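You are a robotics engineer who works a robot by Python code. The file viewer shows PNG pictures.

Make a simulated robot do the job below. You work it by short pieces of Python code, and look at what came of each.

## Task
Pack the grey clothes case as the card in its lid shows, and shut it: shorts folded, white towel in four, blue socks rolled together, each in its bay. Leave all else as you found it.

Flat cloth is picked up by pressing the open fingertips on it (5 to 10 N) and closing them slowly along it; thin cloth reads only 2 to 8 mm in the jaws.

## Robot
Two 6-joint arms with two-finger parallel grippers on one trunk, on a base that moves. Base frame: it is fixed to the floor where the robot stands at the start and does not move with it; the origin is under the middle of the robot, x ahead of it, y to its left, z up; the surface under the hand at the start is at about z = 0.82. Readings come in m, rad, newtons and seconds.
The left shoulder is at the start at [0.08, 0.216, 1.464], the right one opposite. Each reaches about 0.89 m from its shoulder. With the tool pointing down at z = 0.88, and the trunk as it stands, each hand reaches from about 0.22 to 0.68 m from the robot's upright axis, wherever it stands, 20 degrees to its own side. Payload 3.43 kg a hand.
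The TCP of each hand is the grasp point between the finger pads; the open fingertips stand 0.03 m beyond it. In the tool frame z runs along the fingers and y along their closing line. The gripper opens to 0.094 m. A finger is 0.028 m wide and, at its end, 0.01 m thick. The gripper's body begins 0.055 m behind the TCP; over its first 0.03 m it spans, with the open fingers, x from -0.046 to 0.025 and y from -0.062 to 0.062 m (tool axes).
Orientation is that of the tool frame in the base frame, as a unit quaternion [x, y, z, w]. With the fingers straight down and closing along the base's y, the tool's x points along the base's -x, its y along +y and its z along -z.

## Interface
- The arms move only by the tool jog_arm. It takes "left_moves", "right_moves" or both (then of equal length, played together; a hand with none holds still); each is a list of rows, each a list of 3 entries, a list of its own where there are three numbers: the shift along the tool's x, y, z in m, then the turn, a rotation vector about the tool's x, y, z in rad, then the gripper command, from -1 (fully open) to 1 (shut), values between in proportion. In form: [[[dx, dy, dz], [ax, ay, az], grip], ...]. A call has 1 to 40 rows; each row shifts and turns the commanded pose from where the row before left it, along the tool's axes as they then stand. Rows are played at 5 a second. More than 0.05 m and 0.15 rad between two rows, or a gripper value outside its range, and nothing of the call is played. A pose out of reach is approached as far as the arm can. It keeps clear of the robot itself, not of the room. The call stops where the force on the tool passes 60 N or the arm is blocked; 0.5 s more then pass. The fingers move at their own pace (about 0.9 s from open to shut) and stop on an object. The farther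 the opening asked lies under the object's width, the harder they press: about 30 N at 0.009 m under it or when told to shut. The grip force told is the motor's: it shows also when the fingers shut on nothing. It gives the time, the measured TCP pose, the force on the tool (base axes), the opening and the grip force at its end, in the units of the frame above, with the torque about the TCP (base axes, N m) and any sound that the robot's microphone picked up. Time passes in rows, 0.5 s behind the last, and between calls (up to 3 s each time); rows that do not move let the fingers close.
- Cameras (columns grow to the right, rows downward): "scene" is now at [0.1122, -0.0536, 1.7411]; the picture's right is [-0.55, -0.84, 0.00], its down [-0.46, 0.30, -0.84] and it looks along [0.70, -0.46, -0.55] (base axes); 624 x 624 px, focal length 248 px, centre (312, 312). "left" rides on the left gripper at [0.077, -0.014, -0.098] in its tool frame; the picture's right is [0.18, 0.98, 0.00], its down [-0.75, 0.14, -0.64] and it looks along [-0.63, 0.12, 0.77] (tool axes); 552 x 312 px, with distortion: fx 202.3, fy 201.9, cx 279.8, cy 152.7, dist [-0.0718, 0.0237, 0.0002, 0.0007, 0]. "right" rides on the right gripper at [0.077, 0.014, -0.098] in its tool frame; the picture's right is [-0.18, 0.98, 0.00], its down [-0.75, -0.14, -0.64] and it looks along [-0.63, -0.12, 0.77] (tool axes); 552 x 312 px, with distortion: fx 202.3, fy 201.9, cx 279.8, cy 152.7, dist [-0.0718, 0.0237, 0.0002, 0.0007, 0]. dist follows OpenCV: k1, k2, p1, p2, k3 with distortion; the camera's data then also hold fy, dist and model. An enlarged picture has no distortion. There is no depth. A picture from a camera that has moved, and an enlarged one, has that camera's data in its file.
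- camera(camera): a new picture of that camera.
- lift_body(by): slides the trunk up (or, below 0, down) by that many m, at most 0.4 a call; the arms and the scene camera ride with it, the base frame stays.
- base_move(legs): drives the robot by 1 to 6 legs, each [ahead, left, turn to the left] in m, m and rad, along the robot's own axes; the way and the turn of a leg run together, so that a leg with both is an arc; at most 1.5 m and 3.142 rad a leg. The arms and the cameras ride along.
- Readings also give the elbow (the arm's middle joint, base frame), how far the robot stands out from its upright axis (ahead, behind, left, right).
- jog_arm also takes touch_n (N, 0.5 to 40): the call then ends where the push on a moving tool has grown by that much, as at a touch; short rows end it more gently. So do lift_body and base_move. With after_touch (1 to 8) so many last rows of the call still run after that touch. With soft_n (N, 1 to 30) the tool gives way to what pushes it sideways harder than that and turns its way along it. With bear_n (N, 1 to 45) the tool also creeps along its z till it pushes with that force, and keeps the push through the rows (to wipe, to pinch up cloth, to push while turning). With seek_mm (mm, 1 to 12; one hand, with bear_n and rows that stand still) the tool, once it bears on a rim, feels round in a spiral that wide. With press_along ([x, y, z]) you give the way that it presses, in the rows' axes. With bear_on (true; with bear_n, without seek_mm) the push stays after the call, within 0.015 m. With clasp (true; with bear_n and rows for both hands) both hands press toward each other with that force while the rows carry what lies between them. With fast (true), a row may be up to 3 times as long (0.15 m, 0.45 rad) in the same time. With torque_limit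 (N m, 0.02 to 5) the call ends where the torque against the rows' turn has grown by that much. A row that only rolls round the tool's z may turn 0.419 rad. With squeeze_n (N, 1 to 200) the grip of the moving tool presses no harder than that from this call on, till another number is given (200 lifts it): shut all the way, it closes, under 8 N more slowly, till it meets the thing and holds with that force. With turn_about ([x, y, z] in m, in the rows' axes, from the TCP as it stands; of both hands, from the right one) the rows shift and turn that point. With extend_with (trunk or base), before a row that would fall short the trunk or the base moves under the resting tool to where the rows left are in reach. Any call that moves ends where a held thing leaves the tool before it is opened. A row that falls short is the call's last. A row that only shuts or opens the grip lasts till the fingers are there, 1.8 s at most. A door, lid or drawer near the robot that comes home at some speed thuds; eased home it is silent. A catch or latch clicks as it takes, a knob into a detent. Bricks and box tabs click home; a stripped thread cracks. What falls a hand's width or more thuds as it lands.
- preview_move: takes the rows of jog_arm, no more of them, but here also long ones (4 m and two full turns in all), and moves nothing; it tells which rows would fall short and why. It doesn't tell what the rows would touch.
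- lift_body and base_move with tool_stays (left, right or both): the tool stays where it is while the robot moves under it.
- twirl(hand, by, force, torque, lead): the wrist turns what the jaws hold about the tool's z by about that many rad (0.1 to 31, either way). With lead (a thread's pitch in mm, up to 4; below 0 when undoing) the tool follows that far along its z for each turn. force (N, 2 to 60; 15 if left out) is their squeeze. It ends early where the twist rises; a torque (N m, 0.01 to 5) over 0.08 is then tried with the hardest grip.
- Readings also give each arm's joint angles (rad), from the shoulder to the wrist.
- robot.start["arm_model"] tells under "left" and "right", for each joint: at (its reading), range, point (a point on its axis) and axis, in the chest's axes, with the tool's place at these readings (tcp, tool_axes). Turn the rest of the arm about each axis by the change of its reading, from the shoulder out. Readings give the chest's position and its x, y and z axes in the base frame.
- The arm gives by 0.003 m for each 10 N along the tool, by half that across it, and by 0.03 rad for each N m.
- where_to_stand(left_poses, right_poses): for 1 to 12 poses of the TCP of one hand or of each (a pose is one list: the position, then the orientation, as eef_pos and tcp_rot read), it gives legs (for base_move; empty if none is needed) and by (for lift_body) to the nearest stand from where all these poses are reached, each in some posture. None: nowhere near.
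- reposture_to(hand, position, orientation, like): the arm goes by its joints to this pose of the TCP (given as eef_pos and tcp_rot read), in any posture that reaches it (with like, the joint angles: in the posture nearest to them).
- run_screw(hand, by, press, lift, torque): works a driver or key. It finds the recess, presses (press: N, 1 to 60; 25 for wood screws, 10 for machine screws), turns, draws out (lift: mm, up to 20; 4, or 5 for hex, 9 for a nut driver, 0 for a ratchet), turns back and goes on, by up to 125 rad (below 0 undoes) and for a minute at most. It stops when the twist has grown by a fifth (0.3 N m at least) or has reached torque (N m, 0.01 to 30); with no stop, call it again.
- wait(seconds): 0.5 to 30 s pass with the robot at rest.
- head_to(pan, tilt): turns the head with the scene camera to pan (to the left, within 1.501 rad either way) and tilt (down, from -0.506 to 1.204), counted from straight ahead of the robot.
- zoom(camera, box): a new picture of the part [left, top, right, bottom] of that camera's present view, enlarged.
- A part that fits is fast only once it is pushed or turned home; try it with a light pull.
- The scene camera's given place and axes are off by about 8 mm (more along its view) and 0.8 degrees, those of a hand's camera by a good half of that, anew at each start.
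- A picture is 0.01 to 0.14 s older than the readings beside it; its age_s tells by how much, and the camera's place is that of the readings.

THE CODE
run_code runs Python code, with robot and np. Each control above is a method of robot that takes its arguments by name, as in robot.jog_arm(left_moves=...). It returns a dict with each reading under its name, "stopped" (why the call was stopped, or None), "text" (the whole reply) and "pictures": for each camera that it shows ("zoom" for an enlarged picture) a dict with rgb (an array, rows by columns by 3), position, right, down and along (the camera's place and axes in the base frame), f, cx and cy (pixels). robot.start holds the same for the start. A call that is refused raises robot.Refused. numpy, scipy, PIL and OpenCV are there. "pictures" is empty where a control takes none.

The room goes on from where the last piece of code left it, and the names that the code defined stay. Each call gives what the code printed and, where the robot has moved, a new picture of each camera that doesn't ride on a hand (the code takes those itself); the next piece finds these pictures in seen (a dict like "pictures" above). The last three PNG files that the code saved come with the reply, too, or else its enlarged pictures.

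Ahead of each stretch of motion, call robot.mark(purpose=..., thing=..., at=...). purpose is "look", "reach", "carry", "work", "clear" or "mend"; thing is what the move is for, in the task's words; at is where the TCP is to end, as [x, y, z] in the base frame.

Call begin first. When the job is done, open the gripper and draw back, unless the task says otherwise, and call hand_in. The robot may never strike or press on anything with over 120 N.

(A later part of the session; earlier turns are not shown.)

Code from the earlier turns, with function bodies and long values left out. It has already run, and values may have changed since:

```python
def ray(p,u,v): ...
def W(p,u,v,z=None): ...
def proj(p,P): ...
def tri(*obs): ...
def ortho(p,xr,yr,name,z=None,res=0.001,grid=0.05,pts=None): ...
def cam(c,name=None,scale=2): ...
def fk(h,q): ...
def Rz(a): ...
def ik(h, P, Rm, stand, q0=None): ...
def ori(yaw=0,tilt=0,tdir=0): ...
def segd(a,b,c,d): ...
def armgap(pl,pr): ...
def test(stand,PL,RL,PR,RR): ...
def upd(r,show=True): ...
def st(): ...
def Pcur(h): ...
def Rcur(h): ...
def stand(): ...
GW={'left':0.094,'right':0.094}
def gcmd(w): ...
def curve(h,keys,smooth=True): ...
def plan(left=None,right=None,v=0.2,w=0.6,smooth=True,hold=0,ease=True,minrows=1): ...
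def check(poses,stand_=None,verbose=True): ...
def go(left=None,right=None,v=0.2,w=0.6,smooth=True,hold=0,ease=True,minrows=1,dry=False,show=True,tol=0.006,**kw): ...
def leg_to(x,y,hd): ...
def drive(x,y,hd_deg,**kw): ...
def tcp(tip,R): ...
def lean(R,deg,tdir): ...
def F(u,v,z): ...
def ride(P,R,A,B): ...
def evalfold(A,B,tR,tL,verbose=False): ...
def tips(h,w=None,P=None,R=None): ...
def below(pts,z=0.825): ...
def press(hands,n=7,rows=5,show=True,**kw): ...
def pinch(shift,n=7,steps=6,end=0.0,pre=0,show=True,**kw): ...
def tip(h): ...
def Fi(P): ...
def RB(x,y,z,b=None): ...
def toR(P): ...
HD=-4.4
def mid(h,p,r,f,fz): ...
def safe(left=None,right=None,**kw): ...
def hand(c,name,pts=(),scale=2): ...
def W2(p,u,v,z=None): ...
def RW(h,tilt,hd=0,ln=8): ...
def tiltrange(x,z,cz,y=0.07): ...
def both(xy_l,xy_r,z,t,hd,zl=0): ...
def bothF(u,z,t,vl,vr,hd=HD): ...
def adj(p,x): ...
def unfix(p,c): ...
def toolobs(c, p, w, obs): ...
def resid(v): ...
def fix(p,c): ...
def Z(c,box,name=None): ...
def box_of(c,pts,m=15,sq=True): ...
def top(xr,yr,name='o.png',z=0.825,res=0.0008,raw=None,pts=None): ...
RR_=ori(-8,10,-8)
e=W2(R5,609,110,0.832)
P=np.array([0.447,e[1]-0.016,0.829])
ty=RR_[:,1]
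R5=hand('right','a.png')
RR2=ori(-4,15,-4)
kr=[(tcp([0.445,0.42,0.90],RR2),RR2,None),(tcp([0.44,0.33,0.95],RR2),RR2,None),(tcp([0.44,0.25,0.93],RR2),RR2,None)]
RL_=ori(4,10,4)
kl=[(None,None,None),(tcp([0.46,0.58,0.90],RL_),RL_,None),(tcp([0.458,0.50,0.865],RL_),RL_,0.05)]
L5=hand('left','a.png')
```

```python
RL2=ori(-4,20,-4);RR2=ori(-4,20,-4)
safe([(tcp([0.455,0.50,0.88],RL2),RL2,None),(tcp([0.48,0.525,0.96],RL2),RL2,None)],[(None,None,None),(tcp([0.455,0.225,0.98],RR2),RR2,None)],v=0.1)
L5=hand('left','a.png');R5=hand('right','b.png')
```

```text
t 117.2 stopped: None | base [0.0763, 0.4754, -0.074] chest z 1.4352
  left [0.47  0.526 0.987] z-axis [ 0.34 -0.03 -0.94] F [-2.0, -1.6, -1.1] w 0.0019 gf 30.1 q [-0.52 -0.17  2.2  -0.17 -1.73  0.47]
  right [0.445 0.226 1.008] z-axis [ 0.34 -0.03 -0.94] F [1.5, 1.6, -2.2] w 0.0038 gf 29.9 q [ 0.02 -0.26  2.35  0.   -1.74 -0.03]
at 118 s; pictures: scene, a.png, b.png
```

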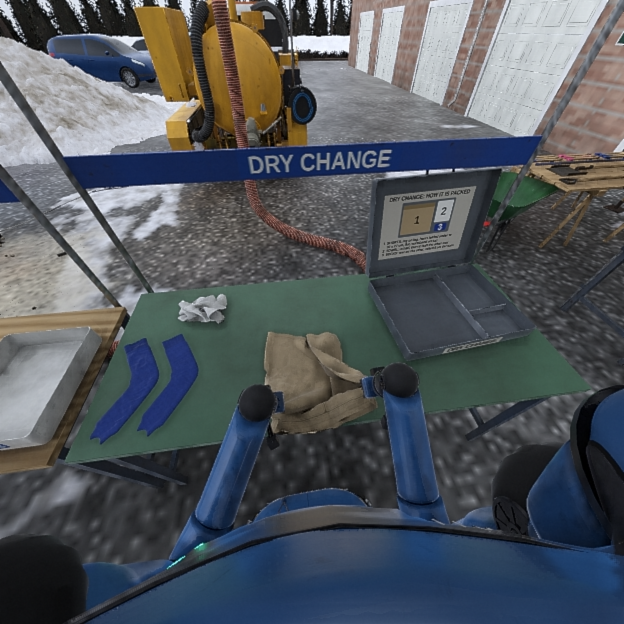

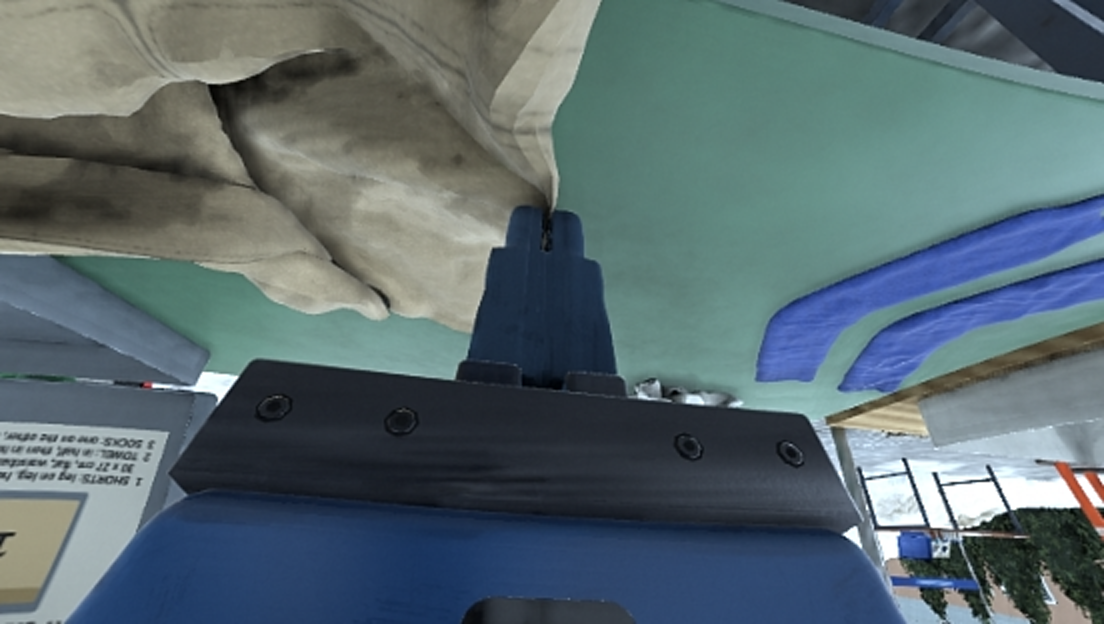

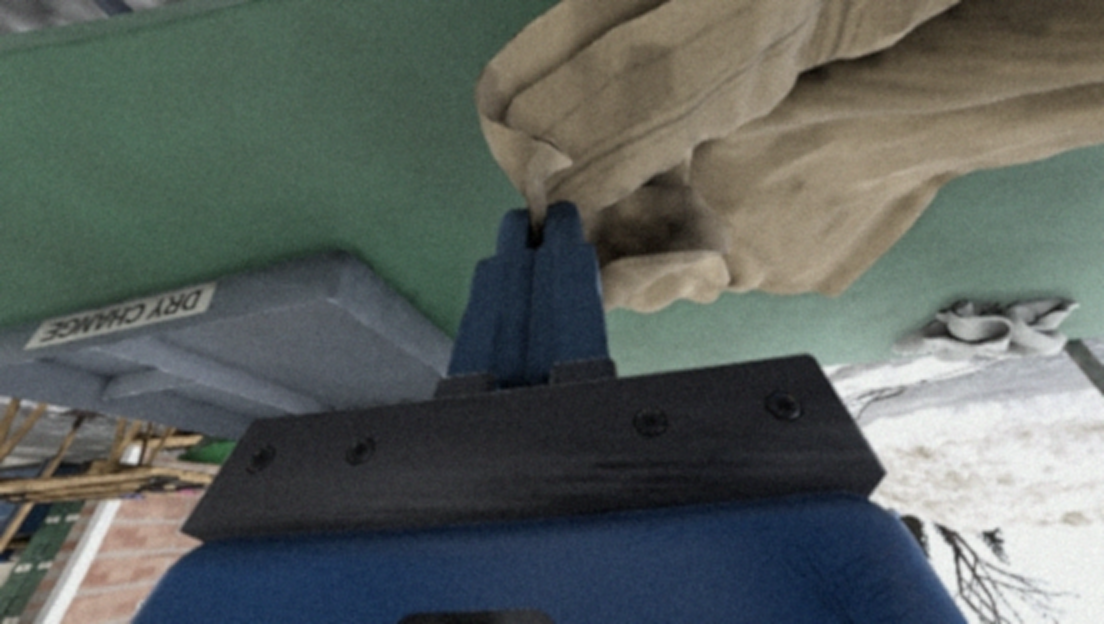

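```python
def two(u,z,t,vl,vr,dzl=0,yl=0,yr=0,dul=0):
    a=ori(HD+yl,t,HD+yl);c=ori(HD+yr,t,HD+yr)
    return (tcp(F(u+dul,vl,z+dzl),a),a,None),(tcp(F(u,vr,z),c),c,None)
def run2(ks,**kw): return safe([k[0] for k in ks],[k[1] for k in ks],**kw)
ks=[two(0.06,1.13,40,0.20,-0.14,-0.03),two(0.2,1.31,58,0.215,-0.155,-0.04),two(0.33,1.37,60,0.215,-0.155,-0.04),two(0.45,1.36,60,0.215,-0.155,-0.04)]
run2(ks,v=0.16,hold=3)
z7=Z('scene',[200,180,420,400],'c.png');L5=hand('left','a.png');R5=hand('right','b.png')
```

```text
t 123.2 stopped: None | base [0.0763, 0.4754, -0.074] chest z 1.4353
  left [0.947 0.524 1.338] z-axis [ 0.87 -0.07 -0.5 ] F [-2.9, -4.7, -0.2] w 0.0019 gf 29.5 q [-0.17  1.05  1.13 -0.15 -1.14  0.15]
  right [0.919 0.161 1.377] z-axis [ 0.86 -0.06 -0.5 ] F [1.5, 4.6, -3.9] w 0.0045 gf 30.4 q [ 0.06  1.1   1.17  0.06 -1.23 -0.05]
at 124 s; pictures: scene, c.png, a.png, b.png
```

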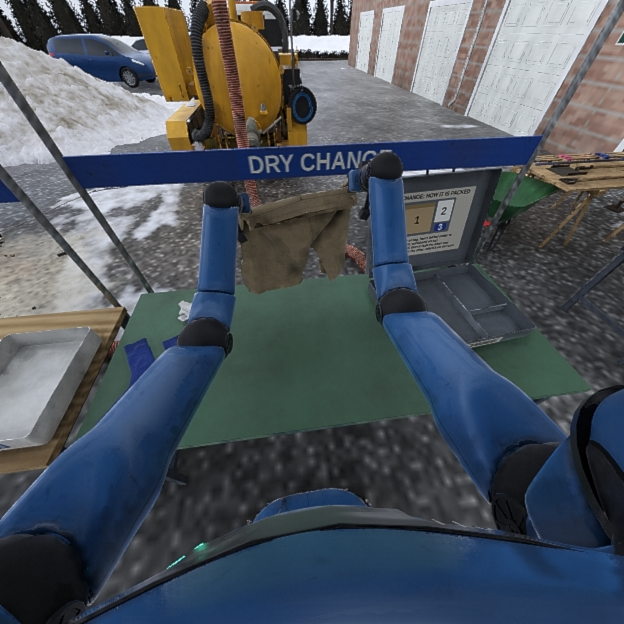

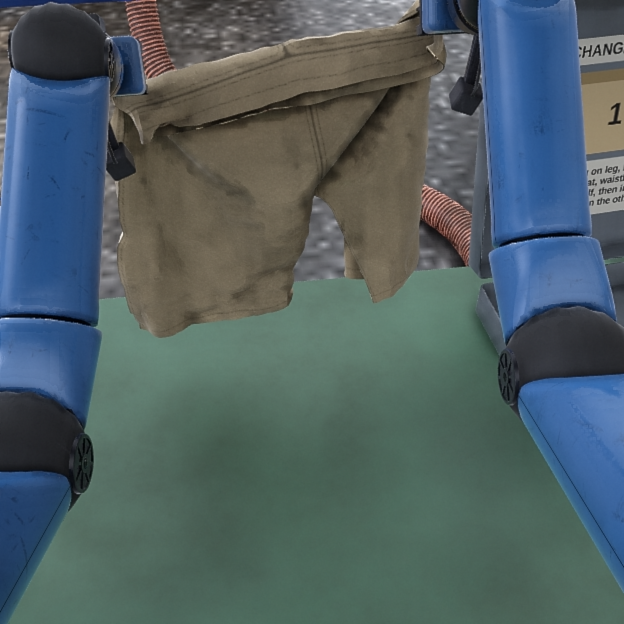

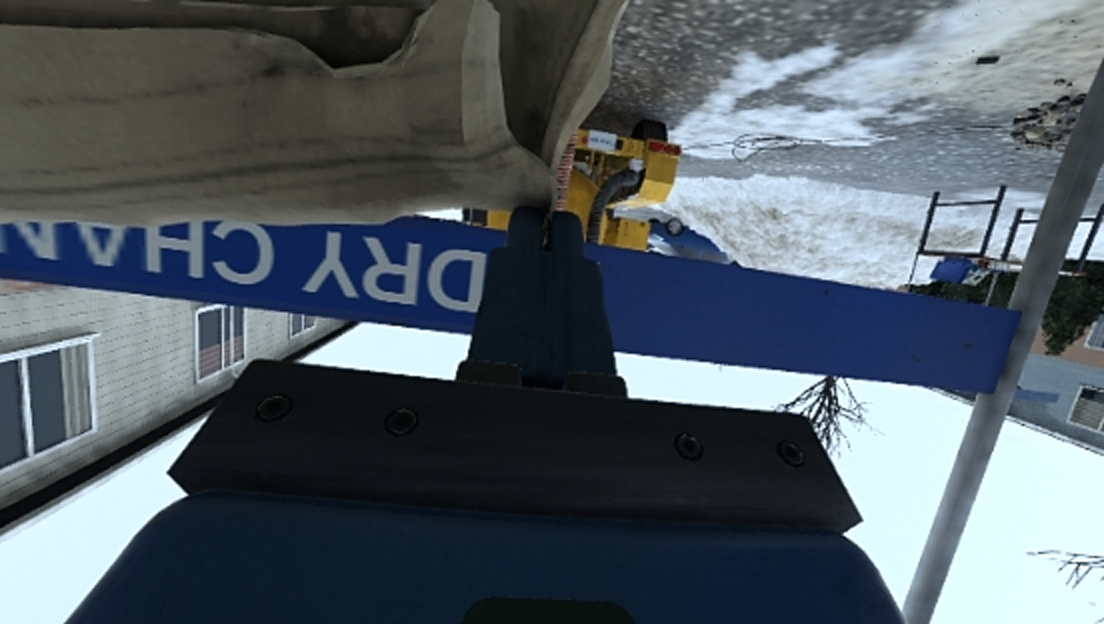

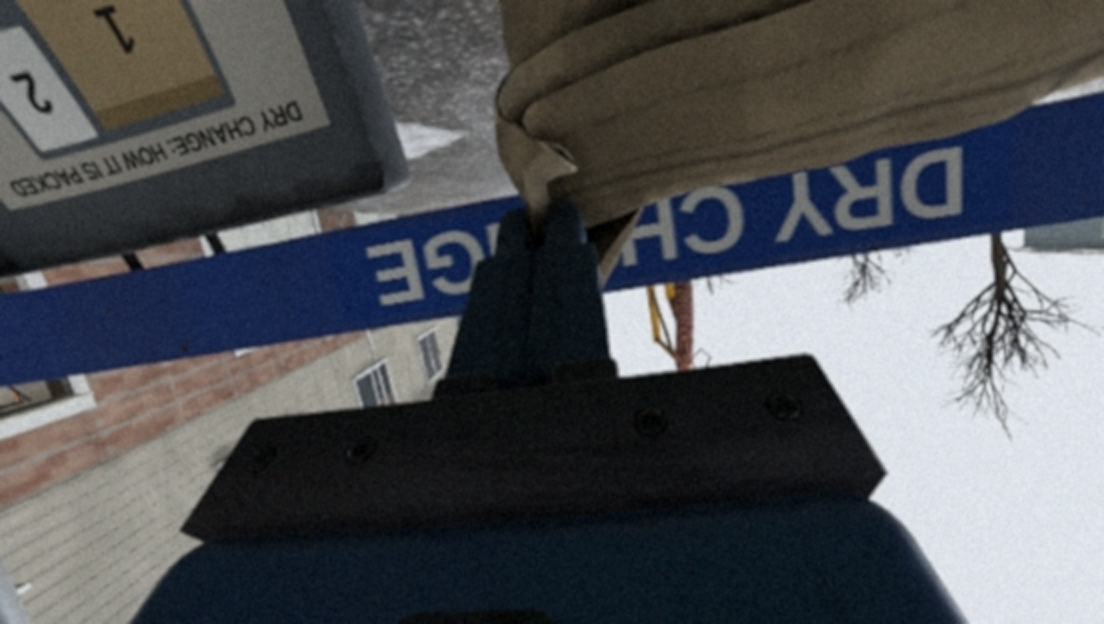

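```python
vl,vr=0.213,-0.153
ks=[two(0.43,1.28,52,vl,vr,-0.04),two(0.33,1.21,45,vl,vr,-0.04),two(0.10,1.03,25,vl,vr,-0.025,dul=0.015),two(-0.08,0.89,12,vl,vr,-0.0,dul=0.035),two(-0.125,0.85,10,vl,vr,0,dul=0.04)]
run2(ks,v=0.15)
z7=top((0.3,1.0),(-0.05,0.75),'b.png',0.825,res=0.001);L5=hand('left','a.png');R5=hand('right','c.png')
```

```text
t 133.8 stopped: None | base [0.0763, 0.4755, -0.074] chest z 1.4353
  left [0.434 0.565 0.881] z-axis [ 0.18 -0.02 -0.98] F [-1.1, -5.5, 0.9] w 0.0019 gf 29.8 q [-0.41 -0.28  1.99 -0.07 -1.54  0.4 ]
  right [0.369 0.201 0.878] z-axis [ 0.18 -0.02 -0.98] F [3.5, 5.4, 0.1] w 0.0045 gf 30.0 q [ 0.19 -0.44  2.09  0.03 -1.47 -0.18]
at 134 s; pictures: scene, b.png, a.png, c.png
```

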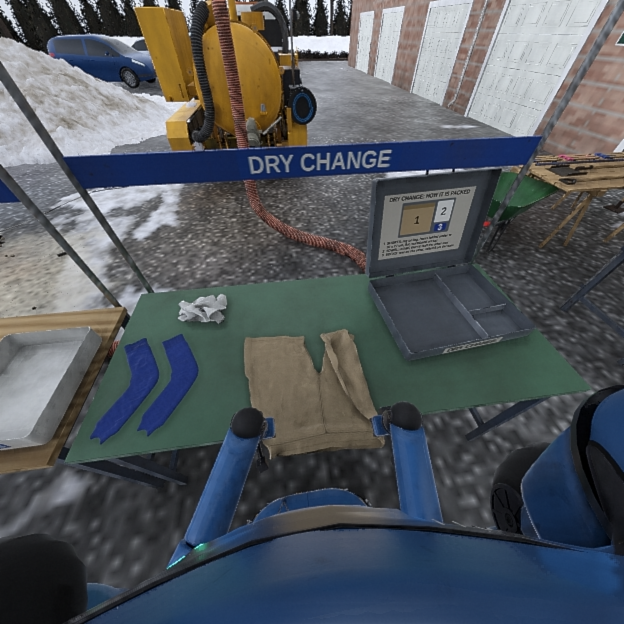

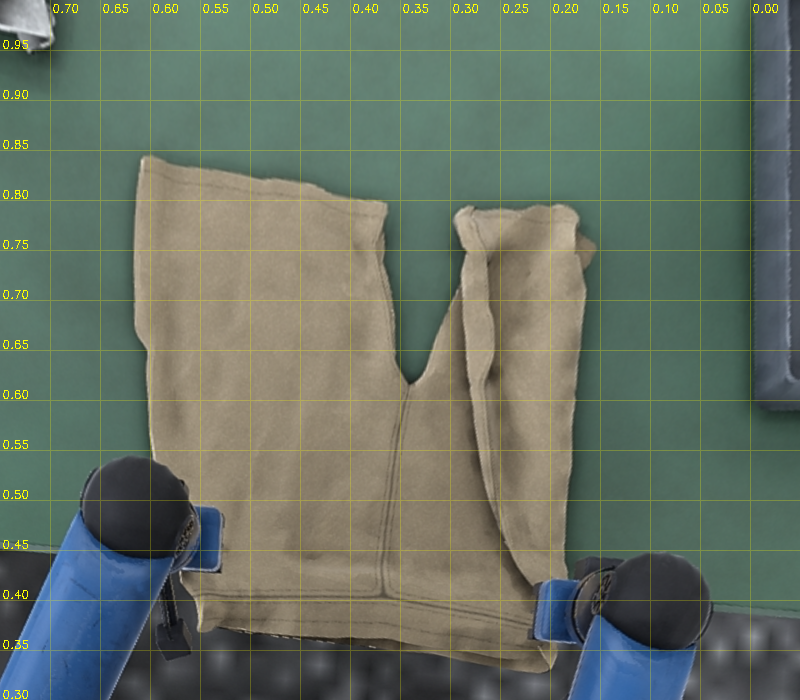

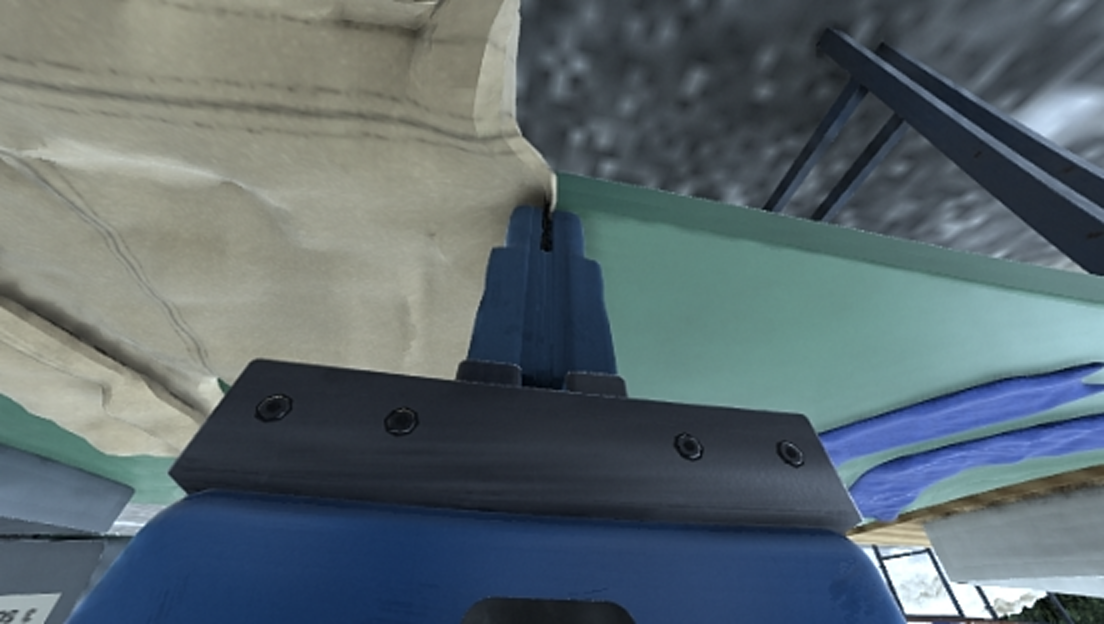

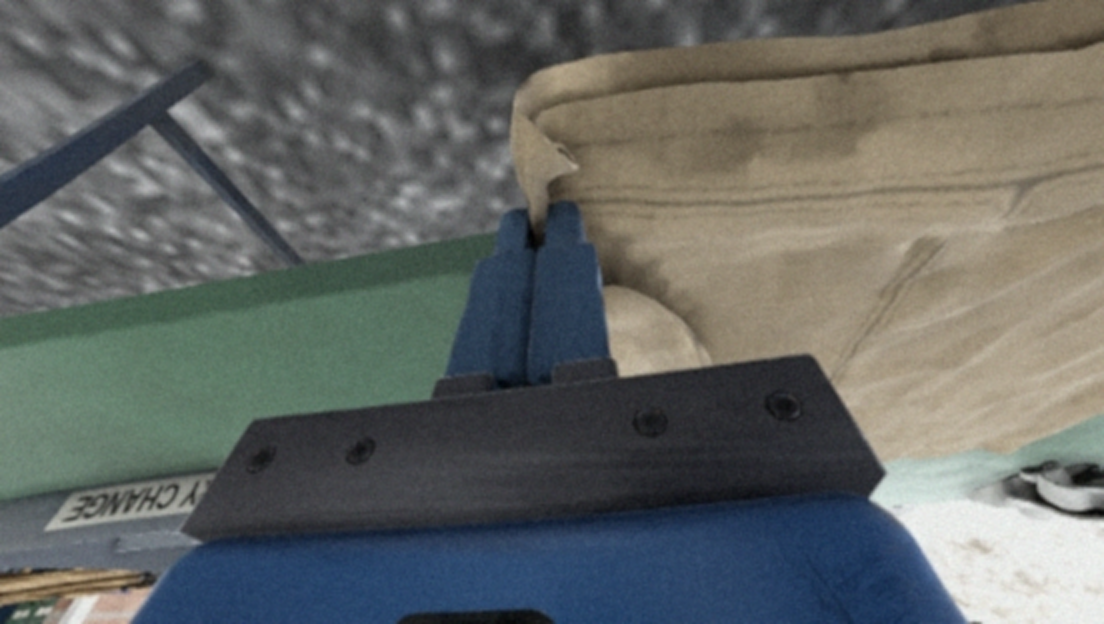

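```python
run2([two(-0.095,0.836,10,0.211,-0.152,0,dul=0.038)],v=0.06,show=False)
Rl=Rcur('left');p=tip('left')
Bn=(0.156,0.455,np.radians(-25),1.435);b=stand()
RLh=ori(-6,20,-6)
pl,rl=ride(tcp([0.765,0.28,0.93],RLh),RLh,Bn,b)
safe([(tcp(p+[0,0.006,0],Rl),None,0.05),(tcp(p+[0.02,0.01,0.07],Rl),None,0.05),(pl,rl,0.05)],v=0.17,show=False)
drive(Bn[0],Bn[1],-25,tool_stays='right')
L5=hand('left','a.png');z7=top((0.3,1.0),(-0.05,0.75),'b.png',0.825,res=0.001)
```

```text
t 142.2 stopped: None | base [0.1561, 0.4593, -0.438] chest z 1.4353
  left [0.753 0.279 0.955] z-axis [ 0.33 -0.03 -0.94] F [-0.4, 3.5, 0.3] w 0.0496 gf 0.1 q [-0.3   0.4   1.39 -0.21 -1.52  0.6 ]
  right [0.393 0.199 0.865] z-axis [ 0.17 -0.01 -0.99] F [0.9, 0.6, -2.7] w 0.0038 gf 29.8 q [-0.33 -0.37  2.    0.   -1.46 -0.03]
at 142 s; pictures: scene, a.png, b.png
```

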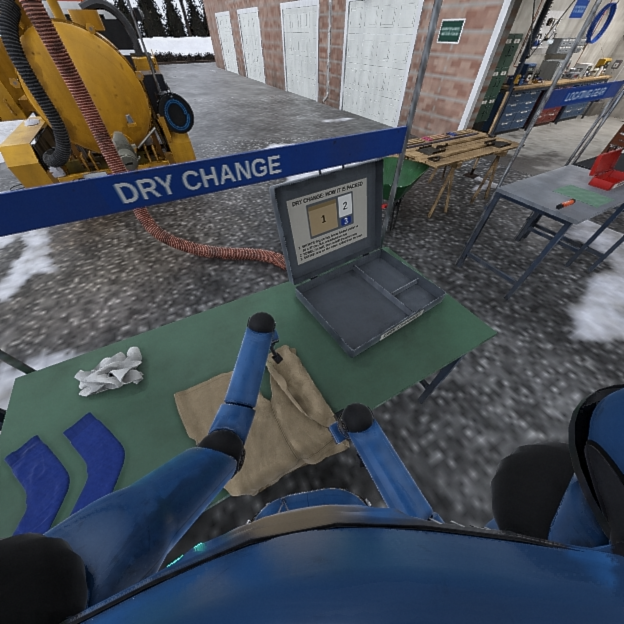

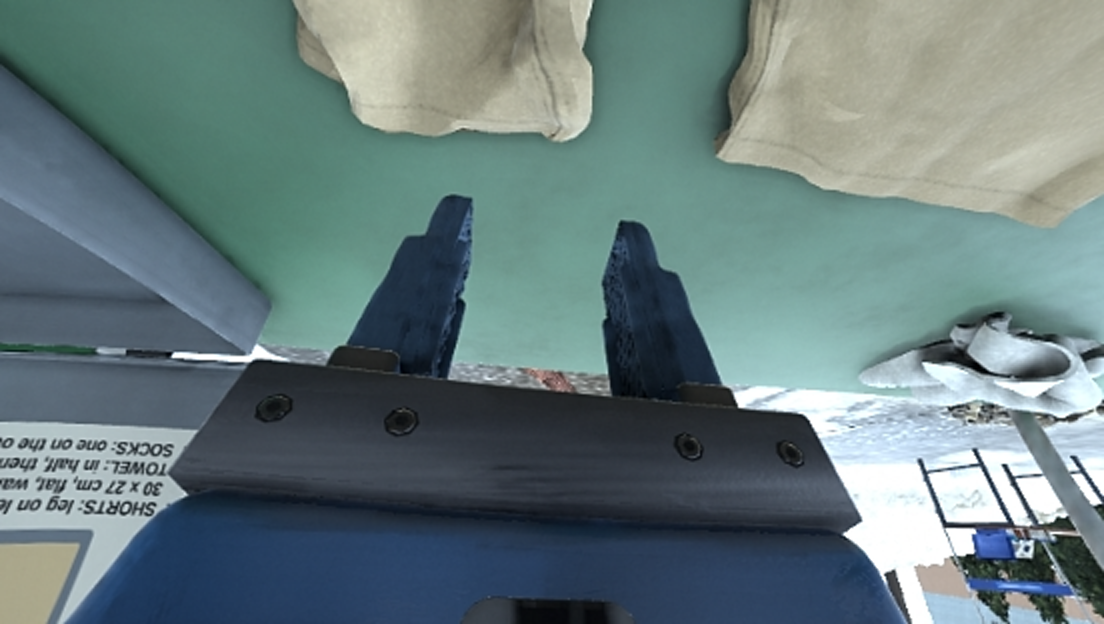

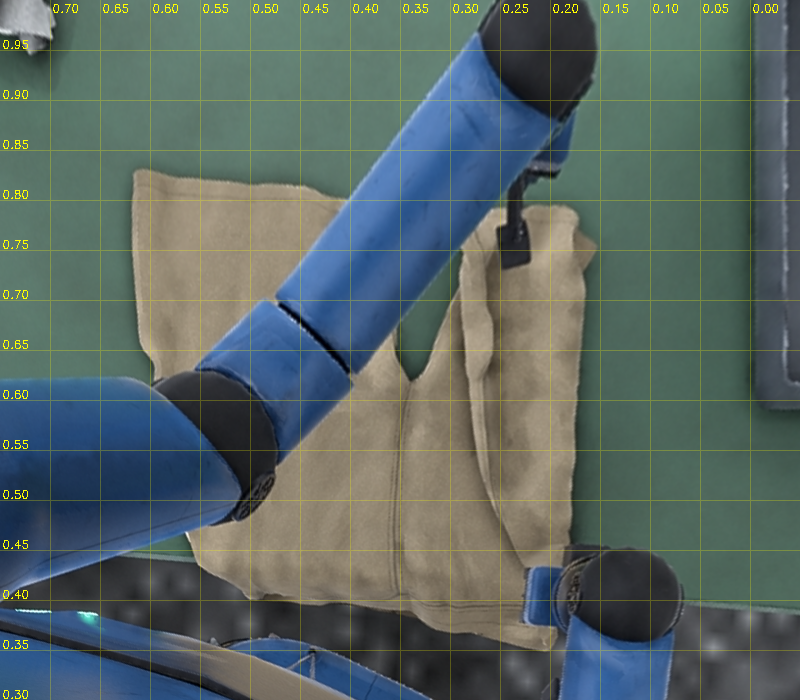

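```python
Rd=ori(-6,15,-6)
safe([(tcp([0.785,0.45,0.91],Rd),Rd,0.035),(tcp([0.795,0.58,0.865],Rd),Rd,0.025),(tcp([0.797,0.585,0.834],Rd),Rd,0.025)],v=0.17,show=False)
def drag(h,d,n=5,pre=4,step=0.01,post=1,show=True):
    R=Rcur(h);k=int(np.ceil(np.linalg.norm(d)/step));z=[0,0,0];g=gcmd(GW[h])
    rows=[[z,z,g]]*pre+[[(R.T@np.array(d)/k).tolist(),z,g]]*k+[[z,z,g]]*post
    return upd(robot.jog_arm(**{h+'_moves':rows},bear_n=n,press_along=(R.T@[0,0,-1.]).tolist()),show)
drag('left',[0.052,0.018,0],n=5,pre=5)
L5=hand('left','a.png');z7=top((0.3,1.0),(-0.05,0.75),'b.png',0.825,res=0.001)
```

```text
t 147.7 stopped: None | base [0.156, 0.4593, -0.438] chest z 1.4353
  left [0.841 0.604 0.855] z-axis [ 0.25 -0.03 -0.97] F [-1.3, -0.9, 3.9] w 0.0246 gf 0.1 q [ 0.43  0.33  1.19  0.03 -1.26 -0.09]
  right [0.392 0.199 0.865] z-axis [ 0.17 -0.01 -0.99] F [0.3, 0.2, -1.1] w 0.0038 gf 30.1 q [-0.33 -0.37  2.    0.   -1.46 -0.03]
at 148 s; pictures: scene, a.png, b.png
```

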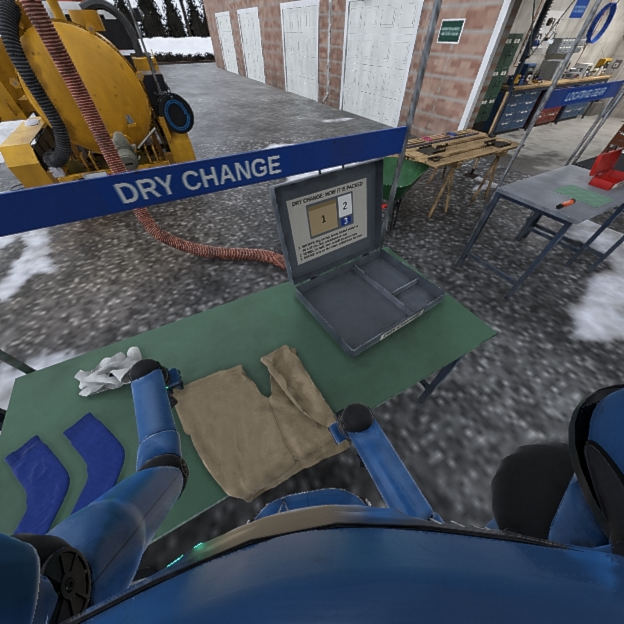

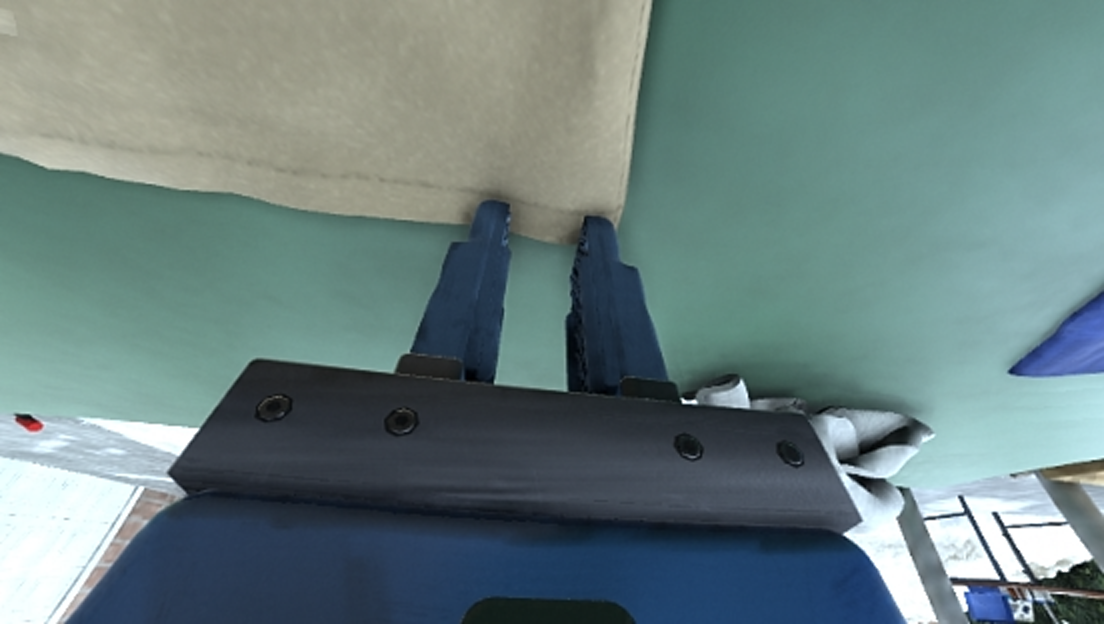

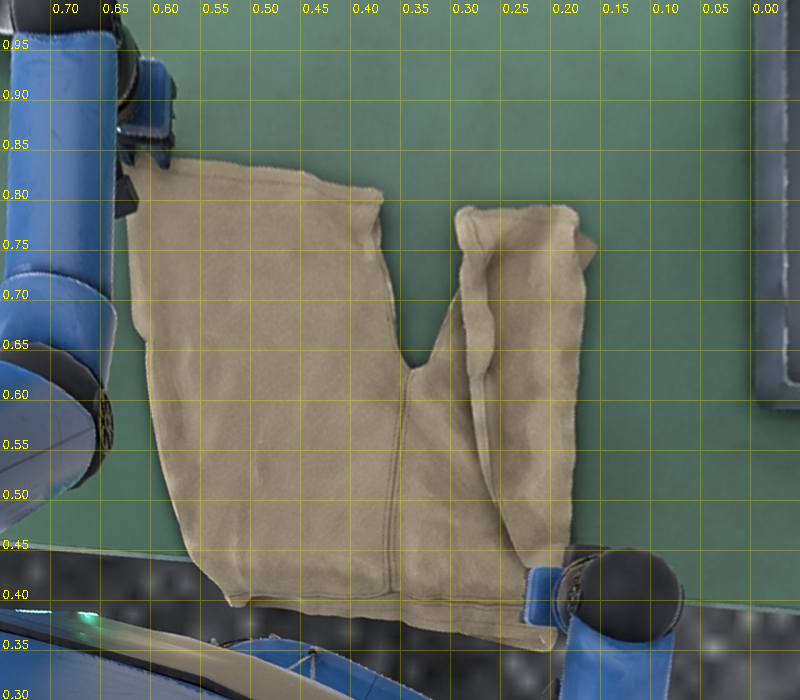

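```python
e=W2(L5,634,140,0.824);print('side edge',e)
safe([(tcp([0.845,0.603,0.84],Rd),Rd,0.035),(tcp([0.828,e[1]-0.02,0.84],Rd),Rd,0.05),(tcp([0.826,e[1]-0.02,0.83],Rd),Rd,0.05)],v=0.08,show=False)
pinch({'left':-Rd[:,1]*0.008},n=8,pre=4,steps=5)
L5=hand('left','a.png')
```

```text
side edge [0.806 0.627 0.824]
t 152.3 stopped: None | base [0.1561, 0.4593, -0.438] chest z 1.4353
  left [0.818 0.601 0.855] z-axis [ 0.26 -0.03 -0.96] F [-1.6, 2.8, 7.5] w 0.0042 gf 29.0 q [ 0.42  0.26  1.3   0.02 -1.29 -0.08]
  right [0.392 0.199 0.865] z-axis [ 0.17 -0.01 -0.99] F [1.7, 0.3, -2.2] w 0.0038 gf 29.7 q [-0.33 -0.37  2.    0.   -1.46 -0.03]
at 152 s; pictures: scene, a.png
```

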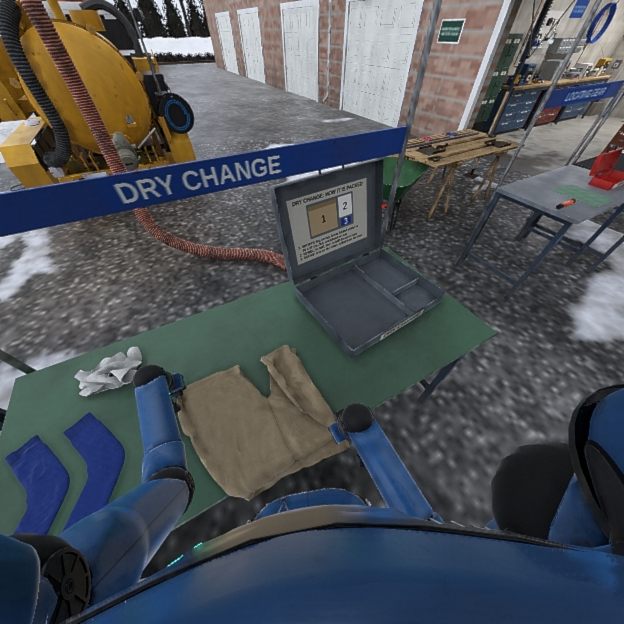

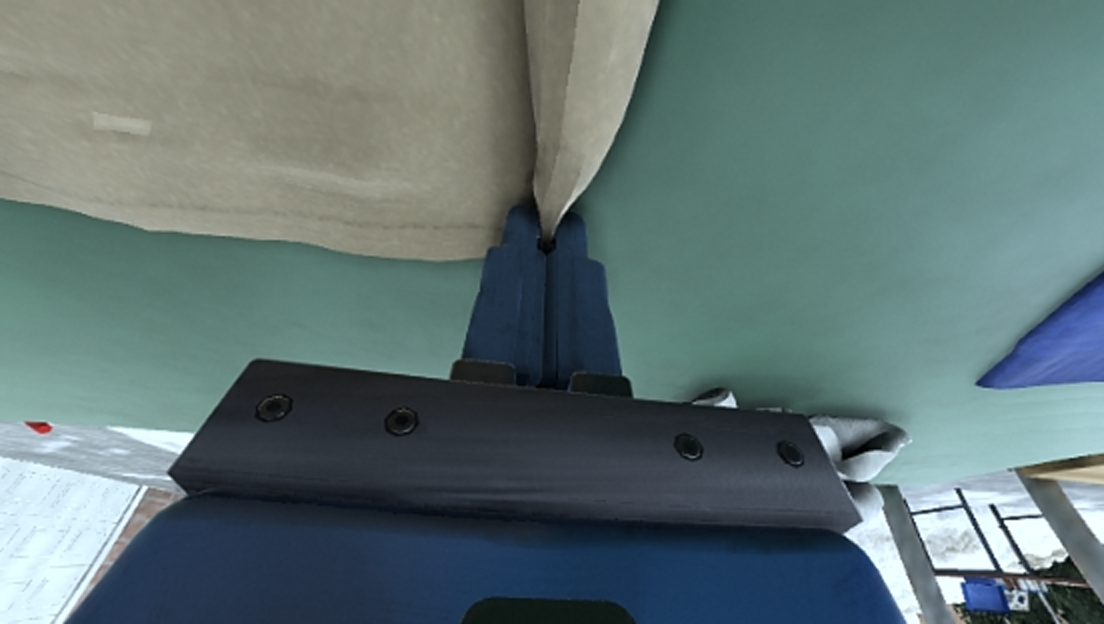

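```python
safe([(Pcur('left')+[0.008,0.002,0.012],None,None),(Pcur('left')+[0.048,0.012,0.012],None,None)],[(Pcur('right')+[0.004,0,0.005],None,None),(Pcur('right')+[0.028,0.0,0.005],None,None)],v=0.06)
z7=top((0.3,1.0),(-0.05,0.75),'b.png',0.825,res=0.001)
```

```text
t 154.6 stopped: None | base [0.1561, 0.4593, -0.438] chest z 1.4353
  left [0.865 0.612 0.863] z-axis [ 0.26 -0.03 -0.97] F [-4.0, -0.1, 0.2] w 0.0038 gf 29.5 q [ 0.44  0.4   1.11  0.03 -1.25 -0.11]
  right [0.42  0.199 0.87 ] z-axis [ 0.17 -0.01 -0.99] F [-1.0, 0.5, 0.1] w 0.0038 gf 29.4 q [-0.34 -0.29  1.96  0.   -1.5  -0.02]
at 155 s; pictures: scene, b.png
```

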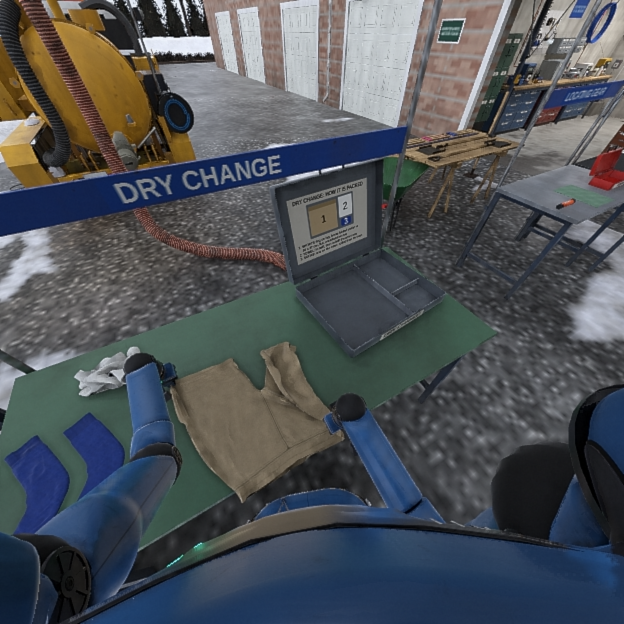

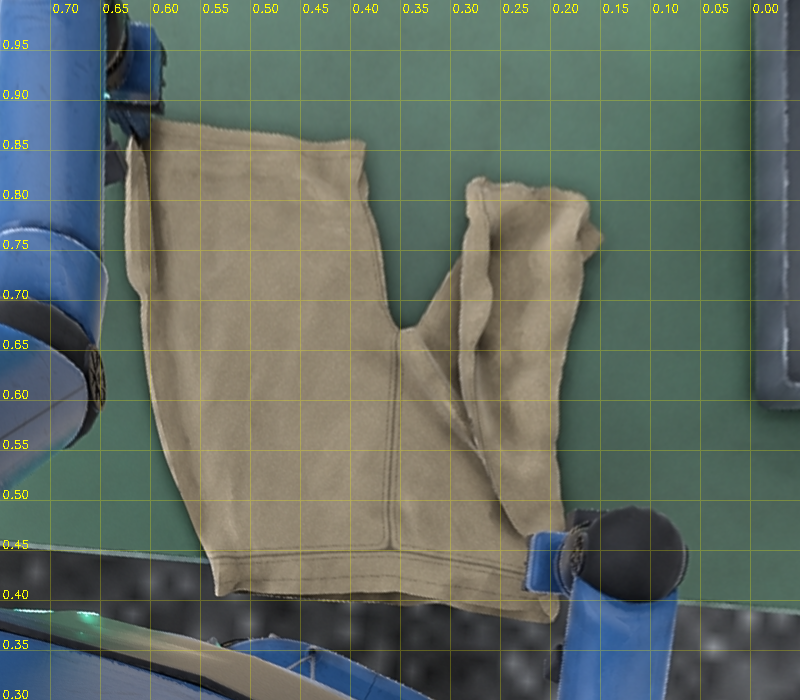

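```python
p=tip('left');Rp=ori(-2,20,-2)
safe([(tcp(p+[0,0.012,-0.002],Rd),Rd,0.055),(tcp(p+[0,0.02,0.05],Rd),Rd,0.055),(tcp([0.83,0.42,0.92],Rp),Rp,0.055),(tcp([0.795,0.272,0.885],Rp),Rp,0.055)],v=0.18)
L5=hand('left','a.png',below(tips('left'),0.83));z7=top((0.3,1.0),(-0.05,0.75),'b.png',0.825,res=0.001)
```

```text
t 159.1 stopped: None | base [0.1561, 0.4593, -0.438] chest z 1.4353
  left [0.785 0.271 0.912] z-axis [ 0.34 -0.01 -0.94] F [-2.1, 2.3, 0.0] w 0.0547 gf 0.1 q [-0.28  0.5   1.09 -0.22 -1.33  0.7 ]
  right [0.42  0.198 0.87 ] z-axis [ 0.17 -0.01 -0.99] F [-0.9, -0.1, 0.0] w 0.0038 gf 30.5 q [-0.34 -0.29  1.96  0.   -1.5  -0.02]
at 159 s; pictures: scene, a.png, b.png
```

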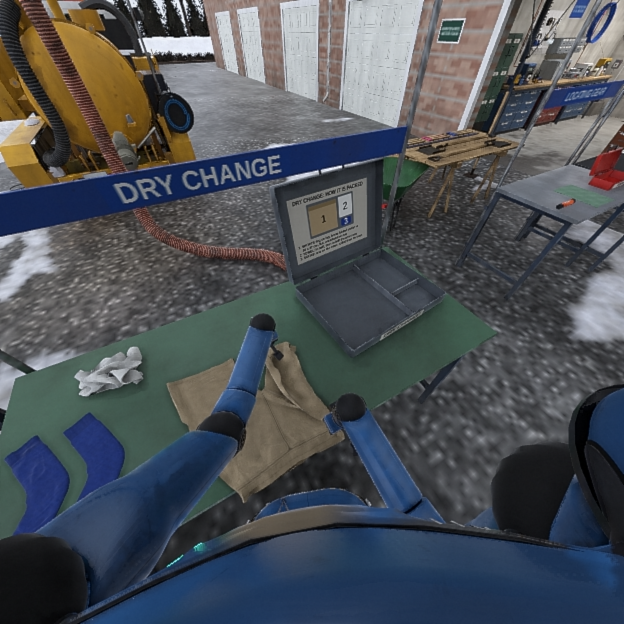

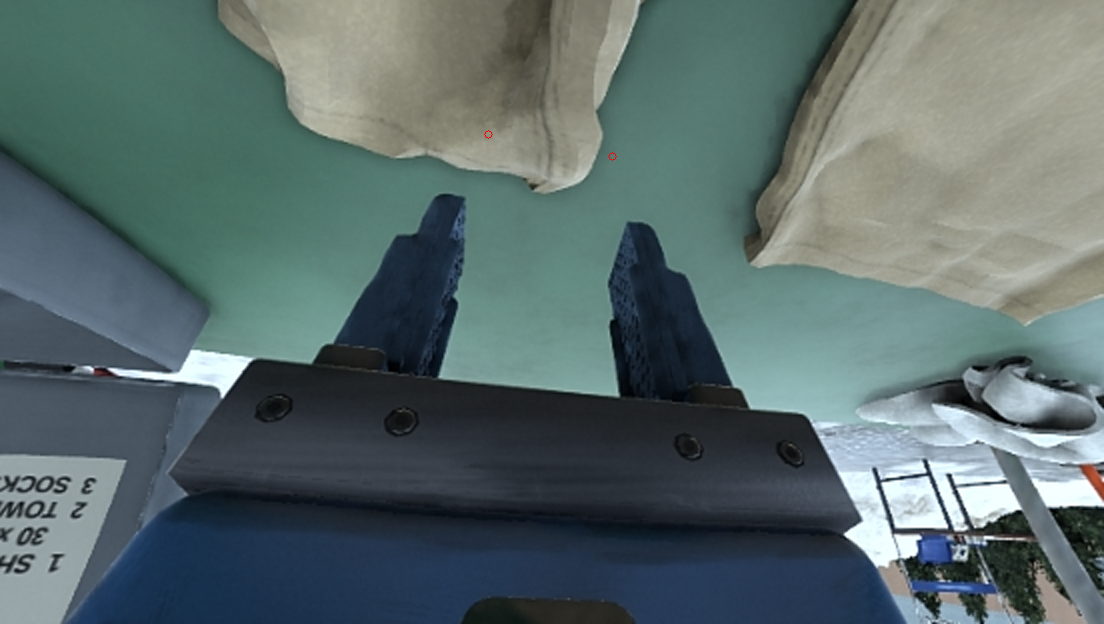

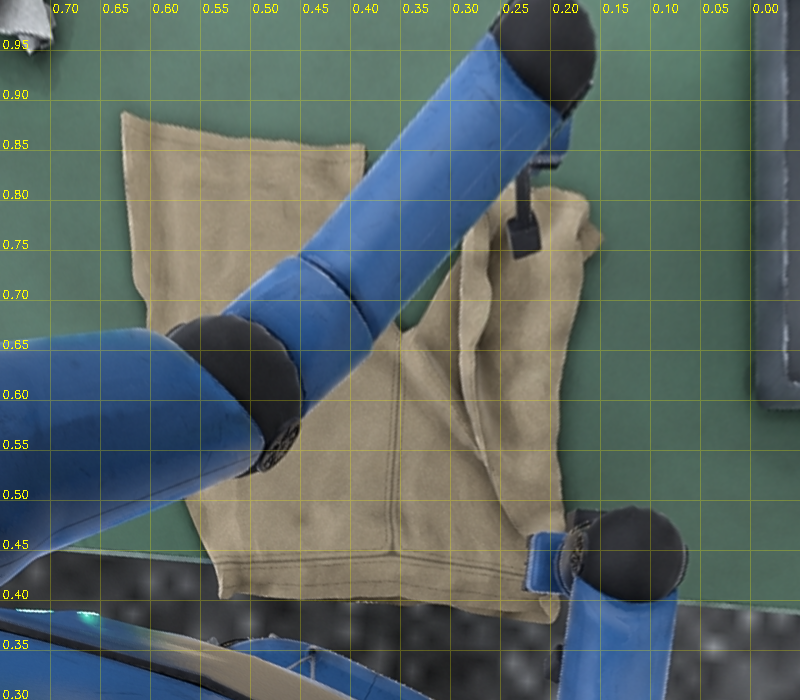

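```python
safe([(tcp([0.802,0.272,0.85],Rp),Rp,0.055),(tcp([0.802,0.272,0.832],Rp),Rp,0.055)],v=0.09,show=False)
pinch({'left':-Rp[:,1]*0.006},n=6,pre=3,steps=5)
L5=hand('left','a.png')
```

```text
t 163.3 stopped: None | base [0.1561, 0.4593, -0.438] chest z 1.4353
  left [0.791 0.268 0.858] z-axis [ 0.35 -0.01 -0.94] F [-1.2, 2.9, 6.0] w 0.007 gf 20.7 q [-0.28  0.57  0.8  -0.25 -1.1   0.77]
  right [0.42  0.199 0.87 ] z-axis [ 0.17 -0.01 -0.99] F [-0.9, -0.1, 0.1] w 0.0038 gf 29.9 q [-0.34 -0.29  1.96  0.   -1.5  -0.02]
at 163 s; pictures: scene, a.png
```

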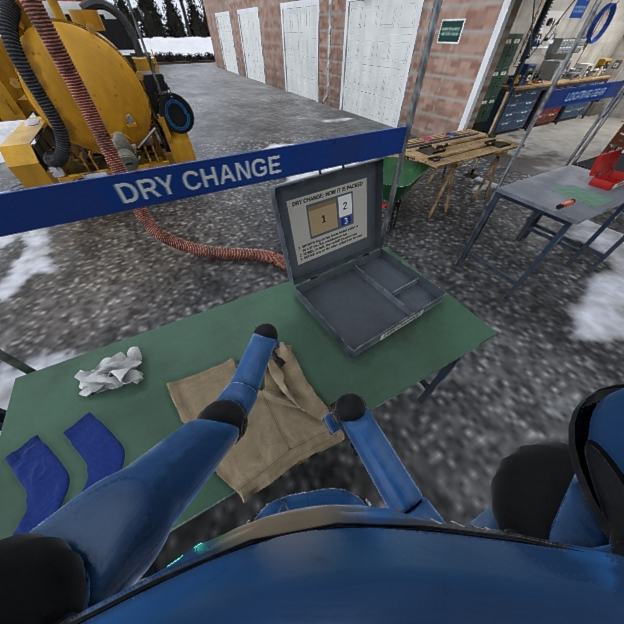

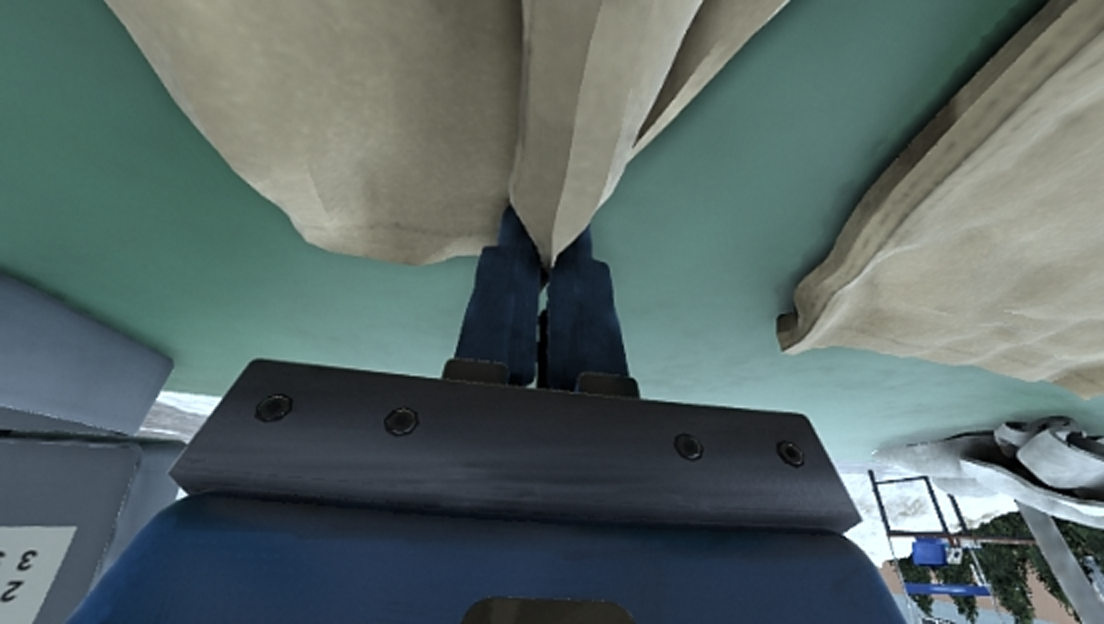

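```python
robot.mark(purpose="work",thing="shorts",at=[0.86,0.60,0.87])
RLm=ori(-2,25,-2);RRm=ori(-2,15,-2)
safe([(tcp([0.805,0.255,0.92],RLm),RLm,None),(tcp([0.828,0.24,1.05],RLm),RLm,None)],[(tcp([0.43,0.215,0.885],RRm),RRm,None),(tcp([0.435,0.245,0.928],RRm),RRm,None)],v=0.13)
L5=hand('left','a.png');R5=hand('right','c.png');z7=Z('scene',[150,280,390,520],'b.png')
```

```text
t 165.7 stopped: None | base [0.1561, 0.4593, -0.438] chest z 1.4353
  left [0.815 0.24  1.076] z-axis [ 0.42 -0.01 -0.91] F [-3.2, 1.8, -0.2] w 0.007 gf 20.6 q [-0.3   0.65  1.33 -0.27 -1.64  0.64]
  right [0.428 0.245 0.957] z-axis [ 0.26 -0.01 -0.97] F [0.7, -0.1, -3.2] w 0.0038 gf 30.0 q [-0.52 -0.3   2.23 -0.03 -1.67  0.11]
at 167 s; pictures: scene, a.png, c.png, b.png
```

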